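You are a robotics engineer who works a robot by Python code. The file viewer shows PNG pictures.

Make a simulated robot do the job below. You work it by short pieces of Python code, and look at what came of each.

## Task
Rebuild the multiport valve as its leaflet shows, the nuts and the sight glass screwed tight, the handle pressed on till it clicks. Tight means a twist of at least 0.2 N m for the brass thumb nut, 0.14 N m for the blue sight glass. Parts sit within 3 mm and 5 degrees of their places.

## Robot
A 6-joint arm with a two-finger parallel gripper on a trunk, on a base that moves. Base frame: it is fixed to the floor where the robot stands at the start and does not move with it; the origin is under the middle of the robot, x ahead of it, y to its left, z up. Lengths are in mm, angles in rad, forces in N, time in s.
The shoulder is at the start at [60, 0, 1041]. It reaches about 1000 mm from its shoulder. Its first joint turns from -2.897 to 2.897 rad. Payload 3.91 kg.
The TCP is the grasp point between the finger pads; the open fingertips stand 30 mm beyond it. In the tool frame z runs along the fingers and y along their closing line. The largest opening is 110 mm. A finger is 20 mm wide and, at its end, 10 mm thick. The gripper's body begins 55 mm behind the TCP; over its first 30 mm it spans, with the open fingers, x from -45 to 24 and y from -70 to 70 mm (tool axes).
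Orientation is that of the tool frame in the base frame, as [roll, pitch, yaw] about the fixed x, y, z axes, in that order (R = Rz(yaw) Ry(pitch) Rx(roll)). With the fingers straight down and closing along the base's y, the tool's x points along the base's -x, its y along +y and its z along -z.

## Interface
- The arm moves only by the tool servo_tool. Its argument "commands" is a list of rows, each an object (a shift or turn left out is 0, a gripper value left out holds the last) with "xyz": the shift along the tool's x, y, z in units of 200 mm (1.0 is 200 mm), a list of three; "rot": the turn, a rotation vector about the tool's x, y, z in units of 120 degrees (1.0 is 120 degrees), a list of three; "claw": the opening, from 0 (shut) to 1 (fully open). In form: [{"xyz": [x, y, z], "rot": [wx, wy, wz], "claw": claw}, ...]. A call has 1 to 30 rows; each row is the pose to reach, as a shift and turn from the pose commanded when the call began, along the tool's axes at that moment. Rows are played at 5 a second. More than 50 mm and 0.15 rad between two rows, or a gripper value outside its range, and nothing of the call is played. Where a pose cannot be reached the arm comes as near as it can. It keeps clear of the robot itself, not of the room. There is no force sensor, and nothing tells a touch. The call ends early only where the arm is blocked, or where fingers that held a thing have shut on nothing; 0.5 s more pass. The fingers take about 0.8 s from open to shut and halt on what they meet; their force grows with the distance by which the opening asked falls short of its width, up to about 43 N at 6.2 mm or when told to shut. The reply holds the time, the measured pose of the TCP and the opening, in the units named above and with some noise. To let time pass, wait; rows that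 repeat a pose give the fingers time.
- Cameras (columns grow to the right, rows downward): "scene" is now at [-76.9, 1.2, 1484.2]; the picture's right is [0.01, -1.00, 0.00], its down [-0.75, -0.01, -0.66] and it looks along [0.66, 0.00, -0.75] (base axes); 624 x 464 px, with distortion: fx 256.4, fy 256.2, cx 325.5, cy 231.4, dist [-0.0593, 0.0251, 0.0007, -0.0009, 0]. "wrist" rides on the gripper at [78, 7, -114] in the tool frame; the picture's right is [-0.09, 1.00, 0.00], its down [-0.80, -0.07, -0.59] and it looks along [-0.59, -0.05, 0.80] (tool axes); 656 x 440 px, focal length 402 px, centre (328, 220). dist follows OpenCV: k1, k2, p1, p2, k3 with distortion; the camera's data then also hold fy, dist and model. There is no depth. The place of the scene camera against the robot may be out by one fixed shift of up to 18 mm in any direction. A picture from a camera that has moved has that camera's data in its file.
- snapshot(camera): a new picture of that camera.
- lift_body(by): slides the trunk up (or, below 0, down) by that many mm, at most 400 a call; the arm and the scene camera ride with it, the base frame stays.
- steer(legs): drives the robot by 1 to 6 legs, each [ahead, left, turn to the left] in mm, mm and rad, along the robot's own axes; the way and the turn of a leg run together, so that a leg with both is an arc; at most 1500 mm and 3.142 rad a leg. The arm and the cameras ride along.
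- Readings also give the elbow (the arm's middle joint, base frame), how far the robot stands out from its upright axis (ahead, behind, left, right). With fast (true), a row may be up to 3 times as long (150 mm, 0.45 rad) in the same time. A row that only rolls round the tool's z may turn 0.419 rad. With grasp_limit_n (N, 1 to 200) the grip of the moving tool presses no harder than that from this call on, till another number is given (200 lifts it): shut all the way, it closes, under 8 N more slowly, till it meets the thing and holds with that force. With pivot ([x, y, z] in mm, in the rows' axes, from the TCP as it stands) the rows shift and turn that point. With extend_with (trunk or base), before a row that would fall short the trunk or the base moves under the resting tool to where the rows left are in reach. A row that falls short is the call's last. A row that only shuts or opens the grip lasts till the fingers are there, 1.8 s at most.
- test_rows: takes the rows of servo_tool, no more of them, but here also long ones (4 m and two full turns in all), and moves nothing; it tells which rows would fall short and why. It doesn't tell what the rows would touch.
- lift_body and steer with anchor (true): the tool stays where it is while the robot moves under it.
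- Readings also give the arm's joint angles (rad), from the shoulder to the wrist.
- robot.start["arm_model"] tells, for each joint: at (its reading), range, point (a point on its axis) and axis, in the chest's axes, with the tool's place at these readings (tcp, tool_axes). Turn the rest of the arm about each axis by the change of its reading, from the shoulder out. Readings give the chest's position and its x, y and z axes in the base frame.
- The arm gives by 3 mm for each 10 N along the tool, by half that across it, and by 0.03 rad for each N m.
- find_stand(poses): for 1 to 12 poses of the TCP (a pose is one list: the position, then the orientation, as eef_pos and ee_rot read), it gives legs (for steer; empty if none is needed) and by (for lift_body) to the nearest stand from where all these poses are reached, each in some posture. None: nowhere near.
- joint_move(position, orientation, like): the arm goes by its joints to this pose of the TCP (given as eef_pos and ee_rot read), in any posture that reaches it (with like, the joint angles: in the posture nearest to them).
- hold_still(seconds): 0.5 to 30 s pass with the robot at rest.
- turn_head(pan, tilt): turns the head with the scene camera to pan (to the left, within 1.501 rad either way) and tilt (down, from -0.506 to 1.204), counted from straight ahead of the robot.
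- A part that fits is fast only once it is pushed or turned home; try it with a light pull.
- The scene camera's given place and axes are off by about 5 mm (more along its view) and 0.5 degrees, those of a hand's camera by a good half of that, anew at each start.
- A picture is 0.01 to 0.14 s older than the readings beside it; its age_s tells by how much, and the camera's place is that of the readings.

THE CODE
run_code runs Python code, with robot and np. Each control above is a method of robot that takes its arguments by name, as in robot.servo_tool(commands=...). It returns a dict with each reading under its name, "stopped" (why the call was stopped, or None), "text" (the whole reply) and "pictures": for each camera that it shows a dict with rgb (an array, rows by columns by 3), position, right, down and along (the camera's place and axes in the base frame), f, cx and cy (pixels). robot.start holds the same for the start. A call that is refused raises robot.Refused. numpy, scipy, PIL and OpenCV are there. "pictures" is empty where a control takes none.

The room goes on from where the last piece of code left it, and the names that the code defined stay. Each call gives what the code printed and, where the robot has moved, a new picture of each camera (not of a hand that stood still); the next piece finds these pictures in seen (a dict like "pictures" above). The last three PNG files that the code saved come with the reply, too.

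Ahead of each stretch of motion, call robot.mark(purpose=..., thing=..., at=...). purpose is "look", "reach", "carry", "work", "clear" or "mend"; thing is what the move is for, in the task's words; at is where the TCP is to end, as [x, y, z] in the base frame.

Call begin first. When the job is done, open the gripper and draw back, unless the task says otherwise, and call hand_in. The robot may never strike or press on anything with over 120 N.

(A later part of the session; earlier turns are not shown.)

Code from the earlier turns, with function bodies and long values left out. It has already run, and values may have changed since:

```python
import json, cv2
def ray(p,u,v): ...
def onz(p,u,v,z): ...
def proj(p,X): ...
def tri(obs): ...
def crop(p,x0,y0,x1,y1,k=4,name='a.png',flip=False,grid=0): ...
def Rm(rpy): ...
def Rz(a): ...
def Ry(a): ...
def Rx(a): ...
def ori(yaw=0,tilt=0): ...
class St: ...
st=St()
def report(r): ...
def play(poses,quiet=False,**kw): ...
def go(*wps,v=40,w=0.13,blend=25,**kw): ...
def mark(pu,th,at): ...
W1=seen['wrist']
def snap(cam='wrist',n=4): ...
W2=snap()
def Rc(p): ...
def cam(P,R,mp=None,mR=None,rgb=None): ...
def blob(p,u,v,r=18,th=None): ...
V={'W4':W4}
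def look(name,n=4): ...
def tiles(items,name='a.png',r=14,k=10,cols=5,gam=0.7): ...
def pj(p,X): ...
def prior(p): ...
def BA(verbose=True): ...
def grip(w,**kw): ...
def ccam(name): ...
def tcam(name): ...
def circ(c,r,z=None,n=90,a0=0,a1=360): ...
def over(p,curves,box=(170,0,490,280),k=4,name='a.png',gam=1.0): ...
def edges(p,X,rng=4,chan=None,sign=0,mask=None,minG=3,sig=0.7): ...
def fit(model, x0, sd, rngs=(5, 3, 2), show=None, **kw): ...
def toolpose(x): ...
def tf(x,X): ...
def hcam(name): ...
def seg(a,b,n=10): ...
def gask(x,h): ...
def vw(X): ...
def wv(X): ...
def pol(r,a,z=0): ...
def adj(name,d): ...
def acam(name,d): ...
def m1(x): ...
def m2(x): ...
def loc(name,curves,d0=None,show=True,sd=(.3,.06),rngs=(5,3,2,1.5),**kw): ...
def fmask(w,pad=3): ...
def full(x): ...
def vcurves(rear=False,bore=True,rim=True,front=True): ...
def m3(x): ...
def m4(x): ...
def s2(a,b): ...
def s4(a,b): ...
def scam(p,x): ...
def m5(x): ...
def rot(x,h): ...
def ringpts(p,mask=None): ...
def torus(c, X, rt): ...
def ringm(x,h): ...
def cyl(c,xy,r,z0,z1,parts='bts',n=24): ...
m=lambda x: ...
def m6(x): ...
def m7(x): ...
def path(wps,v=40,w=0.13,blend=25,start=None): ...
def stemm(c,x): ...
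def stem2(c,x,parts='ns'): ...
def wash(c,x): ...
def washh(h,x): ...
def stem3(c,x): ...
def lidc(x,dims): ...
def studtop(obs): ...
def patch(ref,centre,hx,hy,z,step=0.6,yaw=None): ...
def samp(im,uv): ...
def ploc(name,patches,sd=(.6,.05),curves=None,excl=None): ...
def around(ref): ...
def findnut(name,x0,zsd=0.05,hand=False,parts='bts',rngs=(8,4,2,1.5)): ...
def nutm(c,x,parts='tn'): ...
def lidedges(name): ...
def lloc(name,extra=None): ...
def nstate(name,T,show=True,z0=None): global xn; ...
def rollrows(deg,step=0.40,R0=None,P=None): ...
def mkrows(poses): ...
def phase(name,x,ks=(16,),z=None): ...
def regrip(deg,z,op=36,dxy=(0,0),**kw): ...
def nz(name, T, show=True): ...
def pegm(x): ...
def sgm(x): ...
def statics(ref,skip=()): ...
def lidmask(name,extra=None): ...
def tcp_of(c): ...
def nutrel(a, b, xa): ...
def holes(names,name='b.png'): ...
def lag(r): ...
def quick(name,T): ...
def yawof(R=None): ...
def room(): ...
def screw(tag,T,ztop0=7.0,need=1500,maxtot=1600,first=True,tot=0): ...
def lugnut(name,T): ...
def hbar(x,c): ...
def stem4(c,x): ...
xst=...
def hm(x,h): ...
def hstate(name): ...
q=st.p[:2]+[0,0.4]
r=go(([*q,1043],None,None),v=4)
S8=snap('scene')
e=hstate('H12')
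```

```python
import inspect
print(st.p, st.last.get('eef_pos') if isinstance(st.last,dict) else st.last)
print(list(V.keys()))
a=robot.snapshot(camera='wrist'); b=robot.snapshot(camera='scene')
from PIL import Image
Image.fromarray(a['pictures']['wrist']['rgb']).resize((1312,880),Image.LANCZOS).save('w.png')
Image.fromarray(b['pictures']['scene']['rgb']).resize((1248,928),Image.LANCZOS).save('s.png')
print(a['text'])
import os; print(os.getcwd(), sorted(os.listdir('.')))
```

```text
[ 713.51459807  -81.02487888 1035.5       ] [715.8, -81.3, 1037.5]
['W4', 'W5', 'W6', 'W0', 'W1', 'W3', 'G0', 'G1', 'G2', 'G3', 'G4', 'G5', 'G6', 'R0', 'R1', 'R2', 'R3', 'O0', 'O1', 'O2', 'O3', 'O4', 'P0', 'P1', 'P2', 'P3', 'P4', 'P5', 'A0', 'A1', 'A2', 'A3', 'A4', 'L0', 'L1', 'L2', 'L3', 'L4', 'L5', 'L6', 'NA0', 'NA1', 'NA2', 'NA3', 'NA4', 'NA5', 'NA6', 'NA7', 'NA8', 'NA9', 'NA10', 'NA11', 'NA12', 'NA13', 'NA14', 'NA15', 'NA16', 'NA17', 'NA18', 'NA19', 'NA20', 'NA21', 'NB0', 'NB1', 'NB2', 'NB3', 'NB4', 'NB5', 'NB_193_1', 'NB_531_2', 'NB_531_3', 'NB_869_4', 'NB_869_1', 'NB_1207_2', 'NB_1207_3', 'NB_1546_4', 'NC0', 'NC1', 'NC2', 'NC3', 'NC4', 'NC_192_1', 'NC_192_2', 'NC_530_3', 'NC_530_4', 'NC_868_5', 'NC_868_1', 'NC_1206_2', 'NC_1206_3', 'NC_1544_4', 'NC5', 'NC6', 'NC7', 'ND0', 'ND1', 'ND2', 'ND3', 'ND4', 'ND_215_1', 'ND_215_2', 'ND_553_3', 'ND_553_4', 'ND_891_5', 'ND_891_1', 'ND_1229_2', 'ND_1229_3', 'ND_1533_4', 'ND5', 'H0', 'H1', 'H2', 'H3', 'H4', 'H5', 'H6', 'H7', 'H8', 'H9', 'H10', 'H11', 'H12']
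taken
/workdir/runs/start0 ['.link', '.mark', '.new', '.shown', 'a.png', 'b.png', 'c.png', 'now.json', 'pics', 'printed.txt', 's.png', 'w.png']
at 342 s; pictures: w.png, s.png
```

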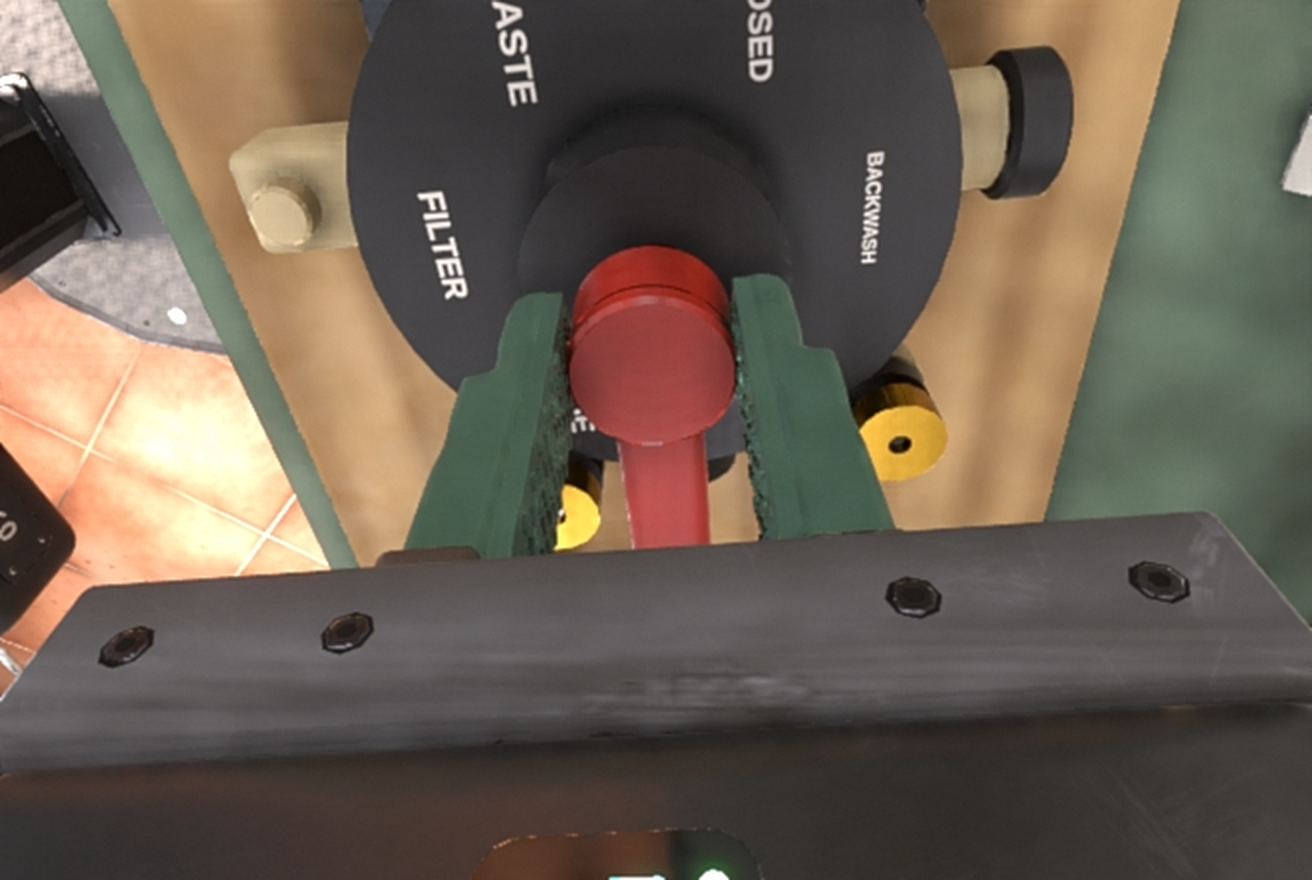

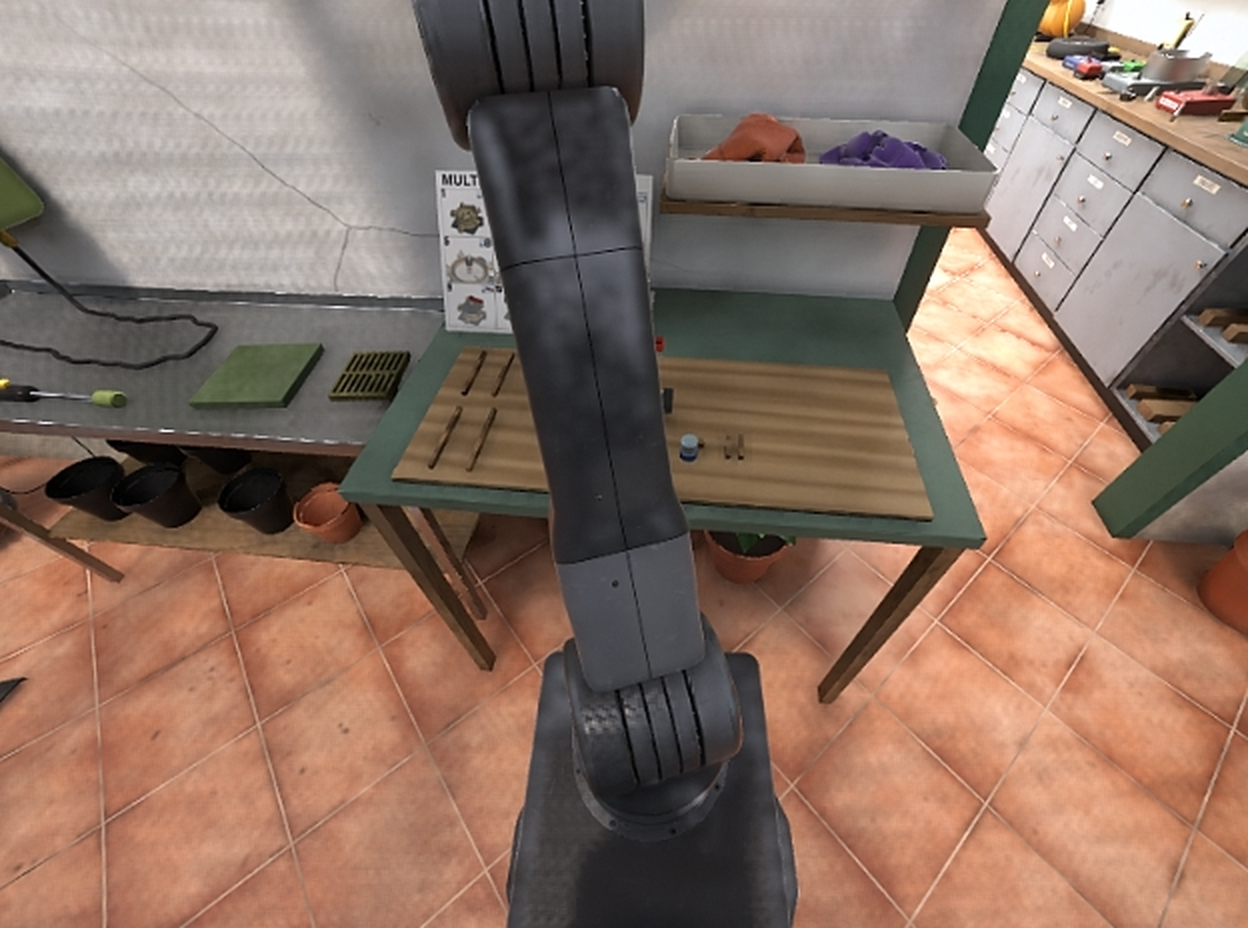

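```python
for n in ['H0','H1','H2','H3','H4','H5','H6','H7','H8','H9','H10','H11','H12']:
    print(n,V[n]['tcp'],V[n]['w'])
def mont(names,box,k,cols,name,gam=0.7):
    T=[]
    for n in names:
        im=V[n]['rgb'][box[1]:box[3],box[0]:box[2]]
        c=cv2.resize((255*(im/255.)**gam).astype(np.uint8),None,fx=k,fy=k,interpolation=cv2.INTER_CUBIC); cv2.putText(c,n,(5,20),0,0.7,(255,255,0),2); T.append(c)
    while len(T)%cols:T.append(T[0]*0)
    Image.fromarray(np.vstack([np.hstack(T[i:i+cols]) for i in range(0,len(T),cols)])).save(name)
mont(['H0','H1','H2','H8'],(0,0,656,300),1.3,2,'a.png')
mont(['H2','H3','H4','H5','H6','H7','H8','H9','H10','H11','H12'],(250,60,410,260),2.2,4,'b.png')
print(sorted(os.listdir('pics'))[:20], len(os.listdir('pics')))
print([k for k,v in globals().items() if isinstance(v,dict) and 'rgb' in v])
```

```text
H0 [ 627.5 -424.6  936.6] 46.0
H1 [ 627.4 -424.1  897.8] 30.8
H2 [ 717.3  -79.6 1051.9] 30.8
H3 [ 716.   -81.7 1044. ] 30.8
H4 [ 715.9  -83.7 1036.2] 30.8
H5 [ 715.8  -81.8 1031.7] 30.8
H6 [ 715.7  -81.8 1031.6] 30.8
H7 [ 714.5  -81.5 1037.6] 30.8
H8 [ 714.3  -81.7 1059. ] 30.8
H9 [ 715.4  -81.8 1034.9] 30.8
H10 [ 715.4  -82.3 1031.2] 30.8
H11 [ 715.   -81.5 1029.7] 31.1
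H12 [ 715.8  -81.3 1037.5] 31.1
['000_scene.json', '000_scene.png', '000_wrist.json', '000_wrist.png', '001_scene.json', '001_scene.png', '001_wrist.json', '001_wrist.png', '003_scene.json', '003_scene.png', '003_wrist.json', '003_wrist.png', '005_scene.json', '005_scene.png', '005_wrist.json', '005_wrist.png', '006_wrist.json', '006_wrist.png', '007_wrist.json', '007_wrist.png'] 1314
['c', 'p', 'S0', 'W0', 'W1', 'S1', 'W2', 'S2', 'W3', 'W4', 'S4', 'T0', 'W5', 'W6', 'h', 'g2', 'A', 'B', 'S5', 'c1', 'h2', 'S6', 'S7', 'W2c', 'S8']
at 342 s; pictures: a.png, b.png
```

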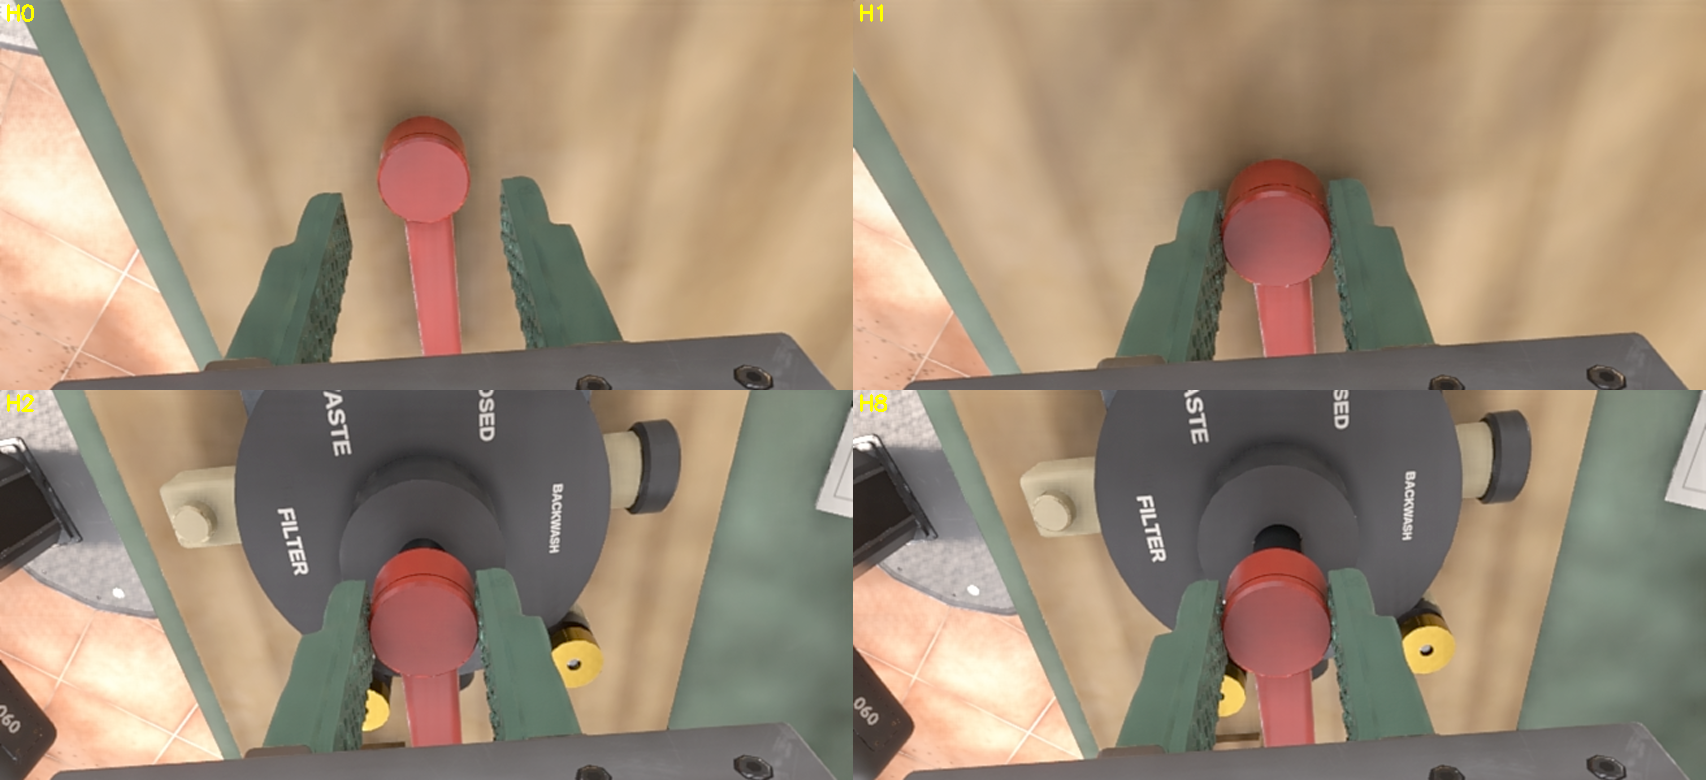

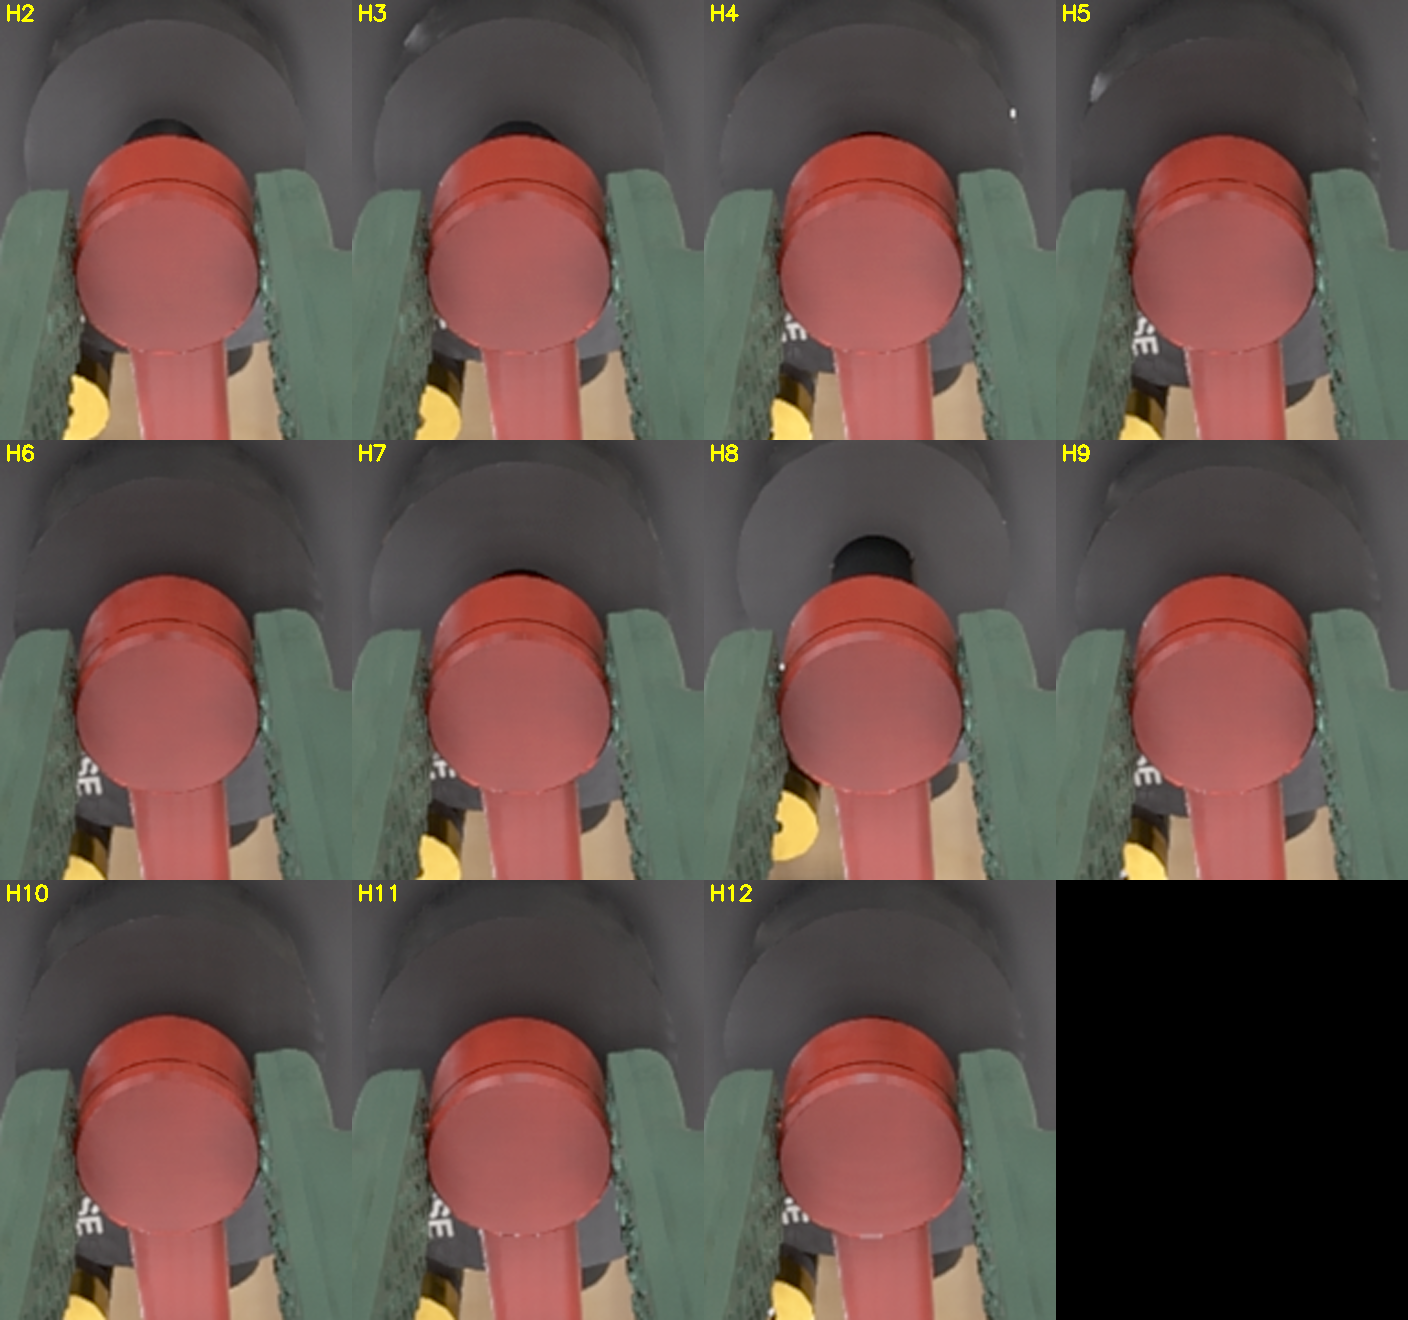

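```python
import json,glob
for n in V: 
    if n[0] in 'WRL' : print(n,V[n].get('tcp'))
def show(lst,name,k=1,cols=2):
    T=[]
    for lab,p in lst:
        c=cv2.resize(p['rgb'],(656,440)); cv2.putText(c,lab,(5,20),0,0.7,(255,255,0),2); T.append(c)
    while len(T)%cols:T.append(T[0]*0)
    Image.fromarray(np.vstack([np.hstack(T[i:i+cols]) for i in range(0,len(T),cols)])).save(name)
show([(k,globals()[k]) for k in ['W0','W1','W2','W3','W4','W5','W6','T0','S8']],'a.png',cols=3)
show([(k,V[k]) for k in ['R0','R1','R2','R3','O2','O3','P3','A2','L3','L6','NA3','ND5']],'b.png',cols=3)
```

```text
W4 [ 668.9  -77.6 1049.8]
W5 [783.4 141.8 964. ]
W6 [788.4 141.9 916.9]
W0 [ 421.6  120.6 1161.8]
W1 [ 481.5   -0.1 1168.4]
W3 [ 530.5   90.  1050.9]
R0 [ 779.4 -296.2  991.6]
R1 [ 801.  -326.9  938.1]
R2 [ 717.8  -81.  1024.6]
R3 [718.4 -81.1 999.4]
L0 [ 729.4 -467.3  988.3]
L1 [ 752.5 -471.   907.4]
L2 [ 715.3  -80.9 1050.8]
L3 [ 717.4  -80.5 1014.2]
L4 [ 716.6  -80.1 1003.9]
L5 [716.1 -81.5 990.5]
L6 [ 681.6  -93.1 1058. ]
Traceback (most recent call last):
  File "code100", line 10, in <module>
    show([(k,globals()[k]) for k in ['W0','W1','W2','W3','W4','W5','W6','T0','S8']],'a.png',cols=3)
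    ~~~~^^^^^^^^^^^^^^^^^^^^^^^^^^^^^^^^^^^^^^^^^^^^^^^^^^^^^^^^^^^^^^^^^^^^^^^^^^^^^^^^^^^^^^^^^^^
  File "code100", line 7, in show
    c=cv2.resize(p['rgb'],(656,440)); cv2.putText(c,lab,(5,20),0,0.7,(255,255,0),2); T.append(c)
cv2.error: OpenCV(4.12.0) /io/opencv/modules/imgproc/src/resize.cpp:4208: error: (-215:Assertion failed) !ssize.empty() in function 'resize'
at 342 s; pictures: none, as the robot has not moved
```

```python
show([(k,globals()[k]) for k in ['W0','W1','W2','W3','W4','W5','W6','T0','S8'] if globals()[k]['rgb'] is not None],'a.png',cols=3)
show([(k,V[k]) for k in ['R0','R1','R2','R3','O2','O3','P3','A2','L3','L6','NA3','ND5']],'b.png',cols=3)
```

```text
at 342 s; pictures: a.png, b.png
```

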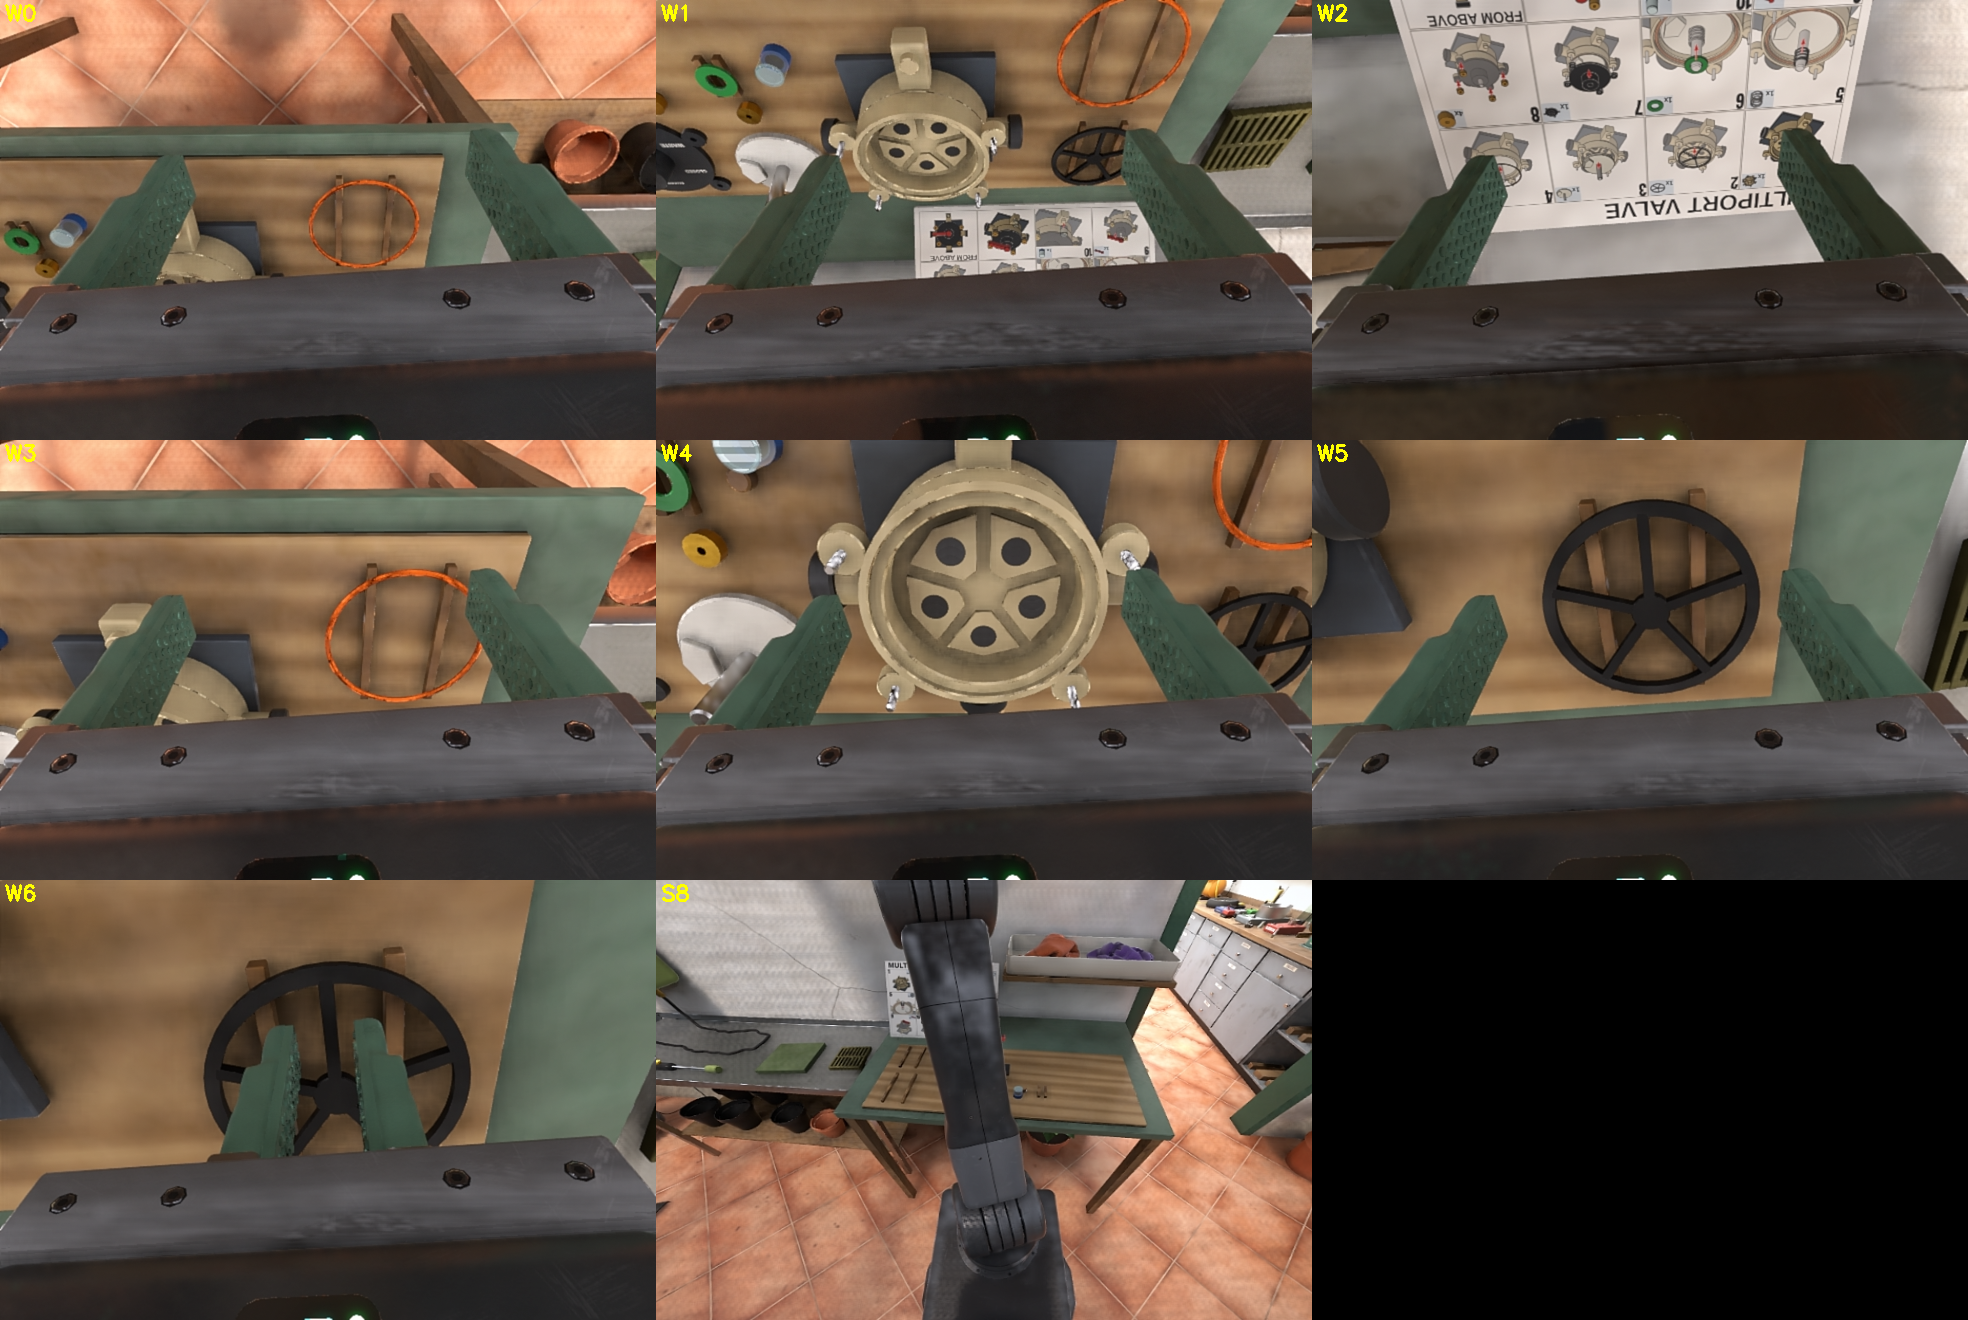

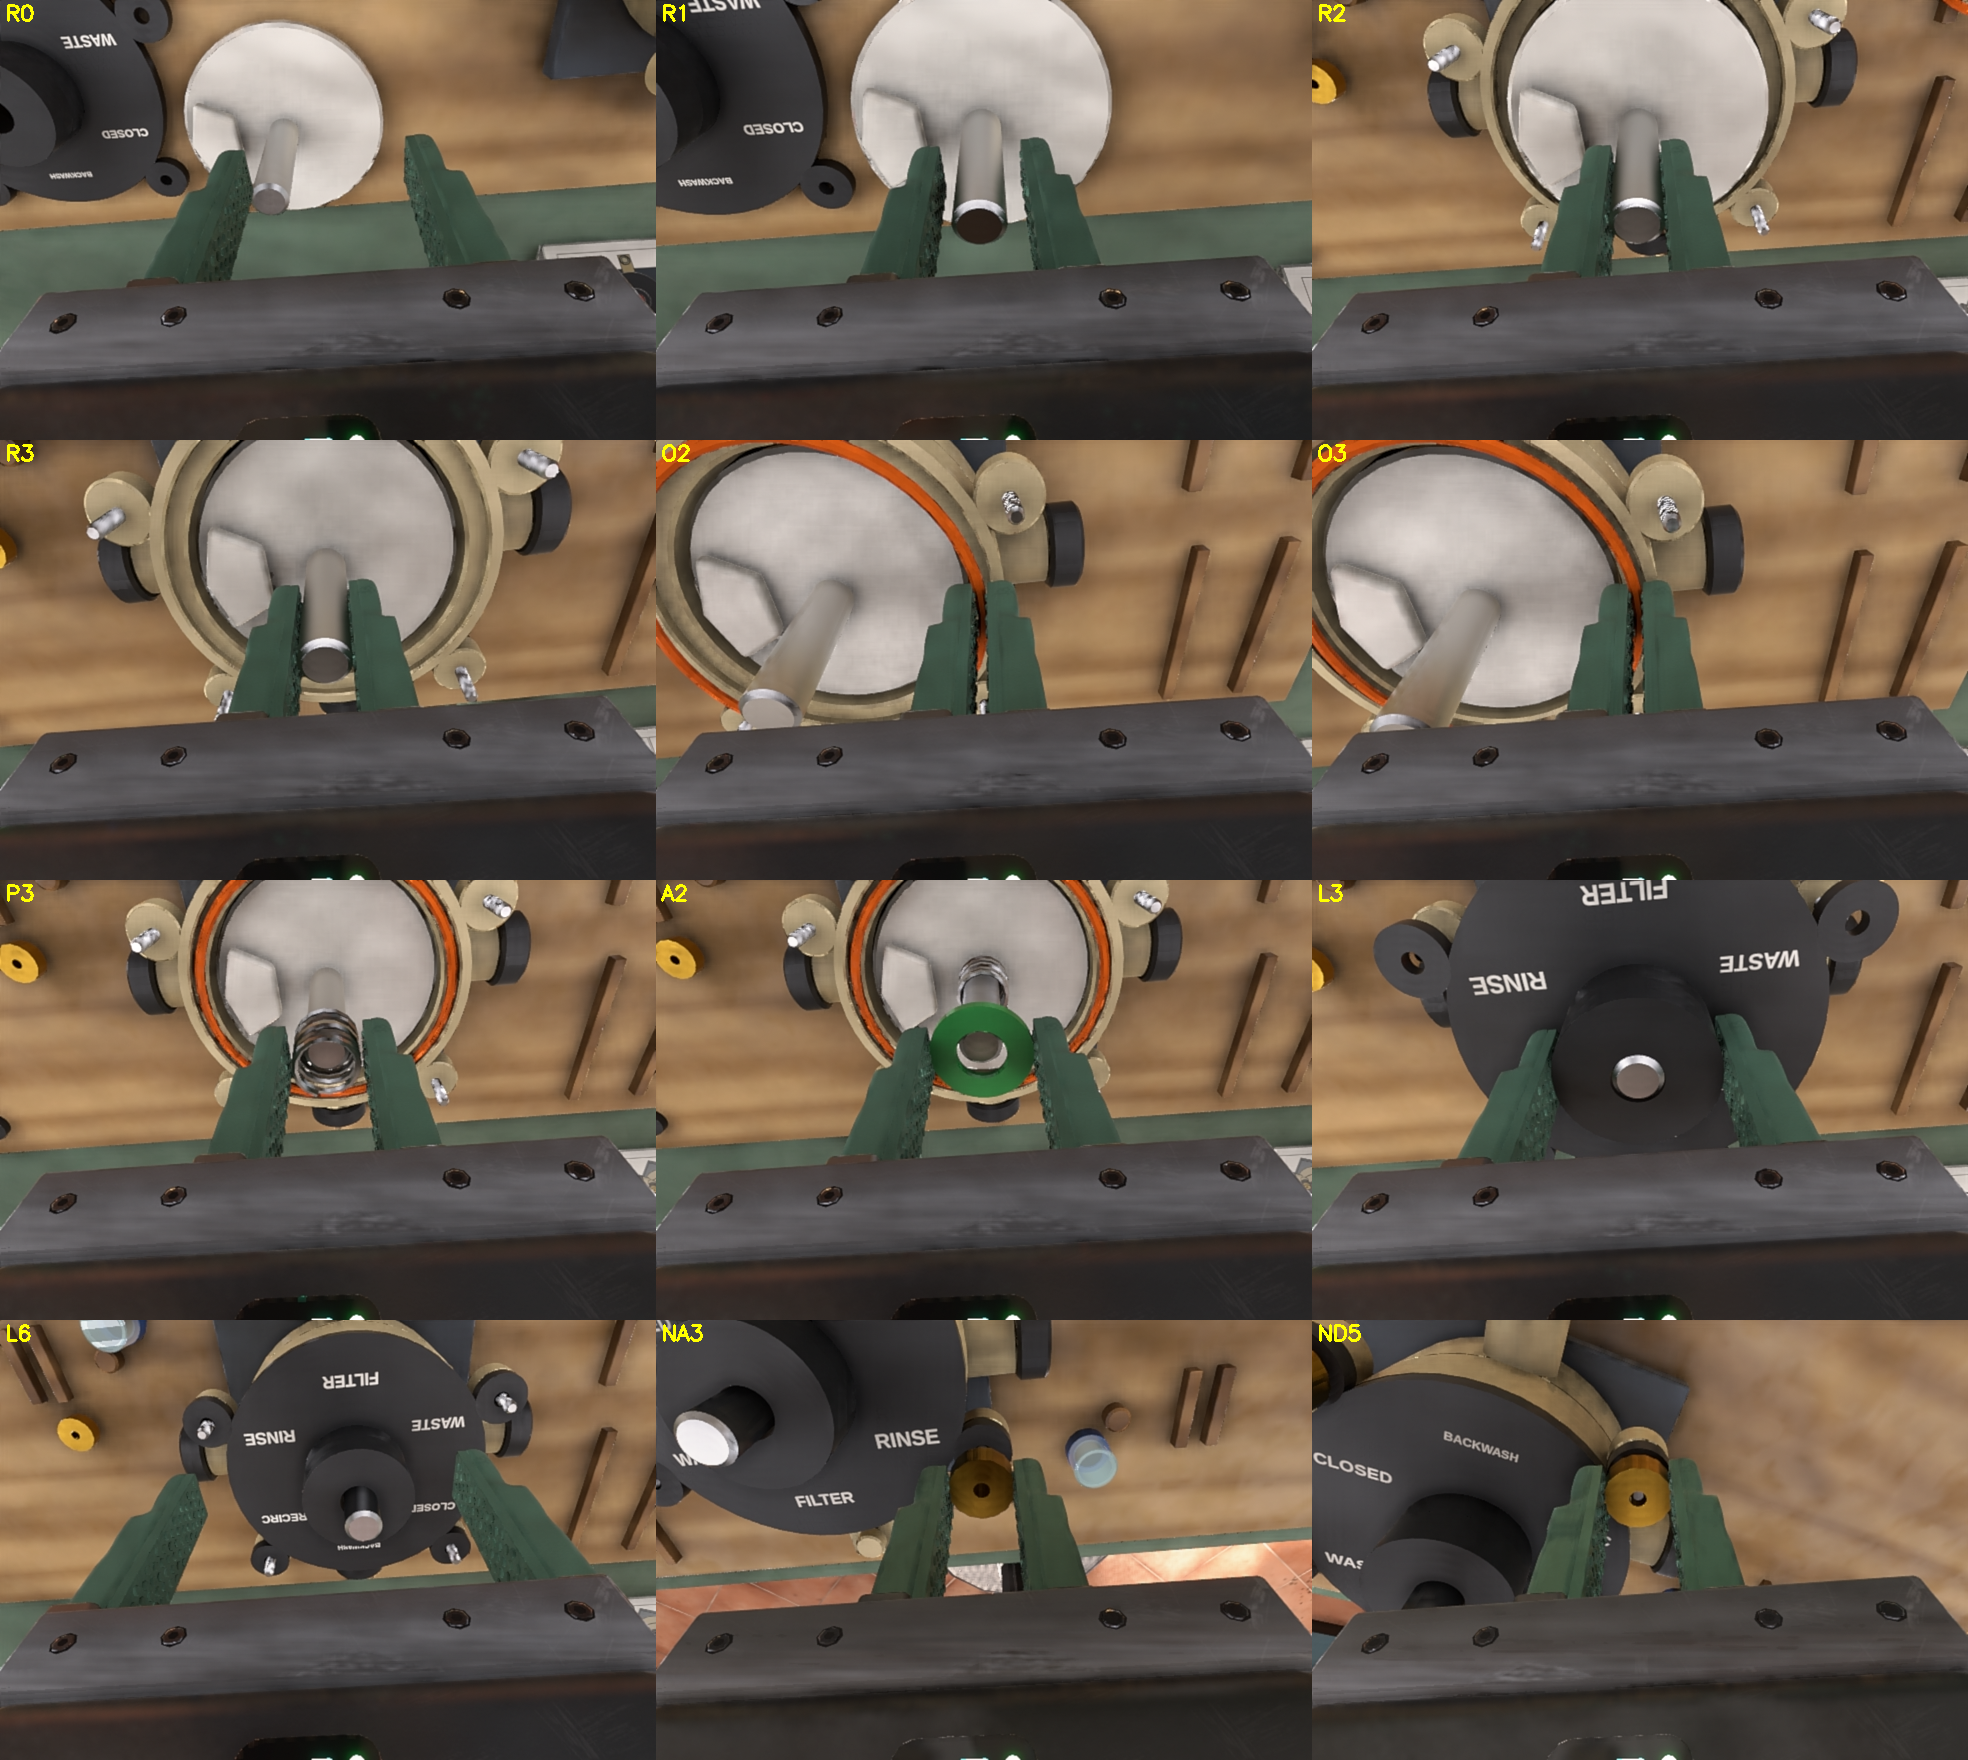

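```python
crop(W1,250,195,510,285,7,'a.png',flip=True)
crop(W2,90,0,560,240,4,'b.png',flip=True)
for k in ['S0','S1','S2','S4','S5','S6','S7']: print(k,globals()[k]['position'])
show([(k,globals()[k]) for k in ['S0','S1','S2','S4','S5','S6']],'c.png',cols=3)
```

```text
S0 [ -76.9    1.2 1484.2]
S1 [ -77.     0.8 1484.2]
S2 [ -75.2    1.1 1484.3]
S4 [  65.3 -167.  1484.2]
S5 [  66.7 -168.9 1484.3]
S6 [  67.7 -168.3 1484. ]
S7 [  65.2 -167.1 1484.2]
at 342 s; pictures: a.png, b.png, c.png
```

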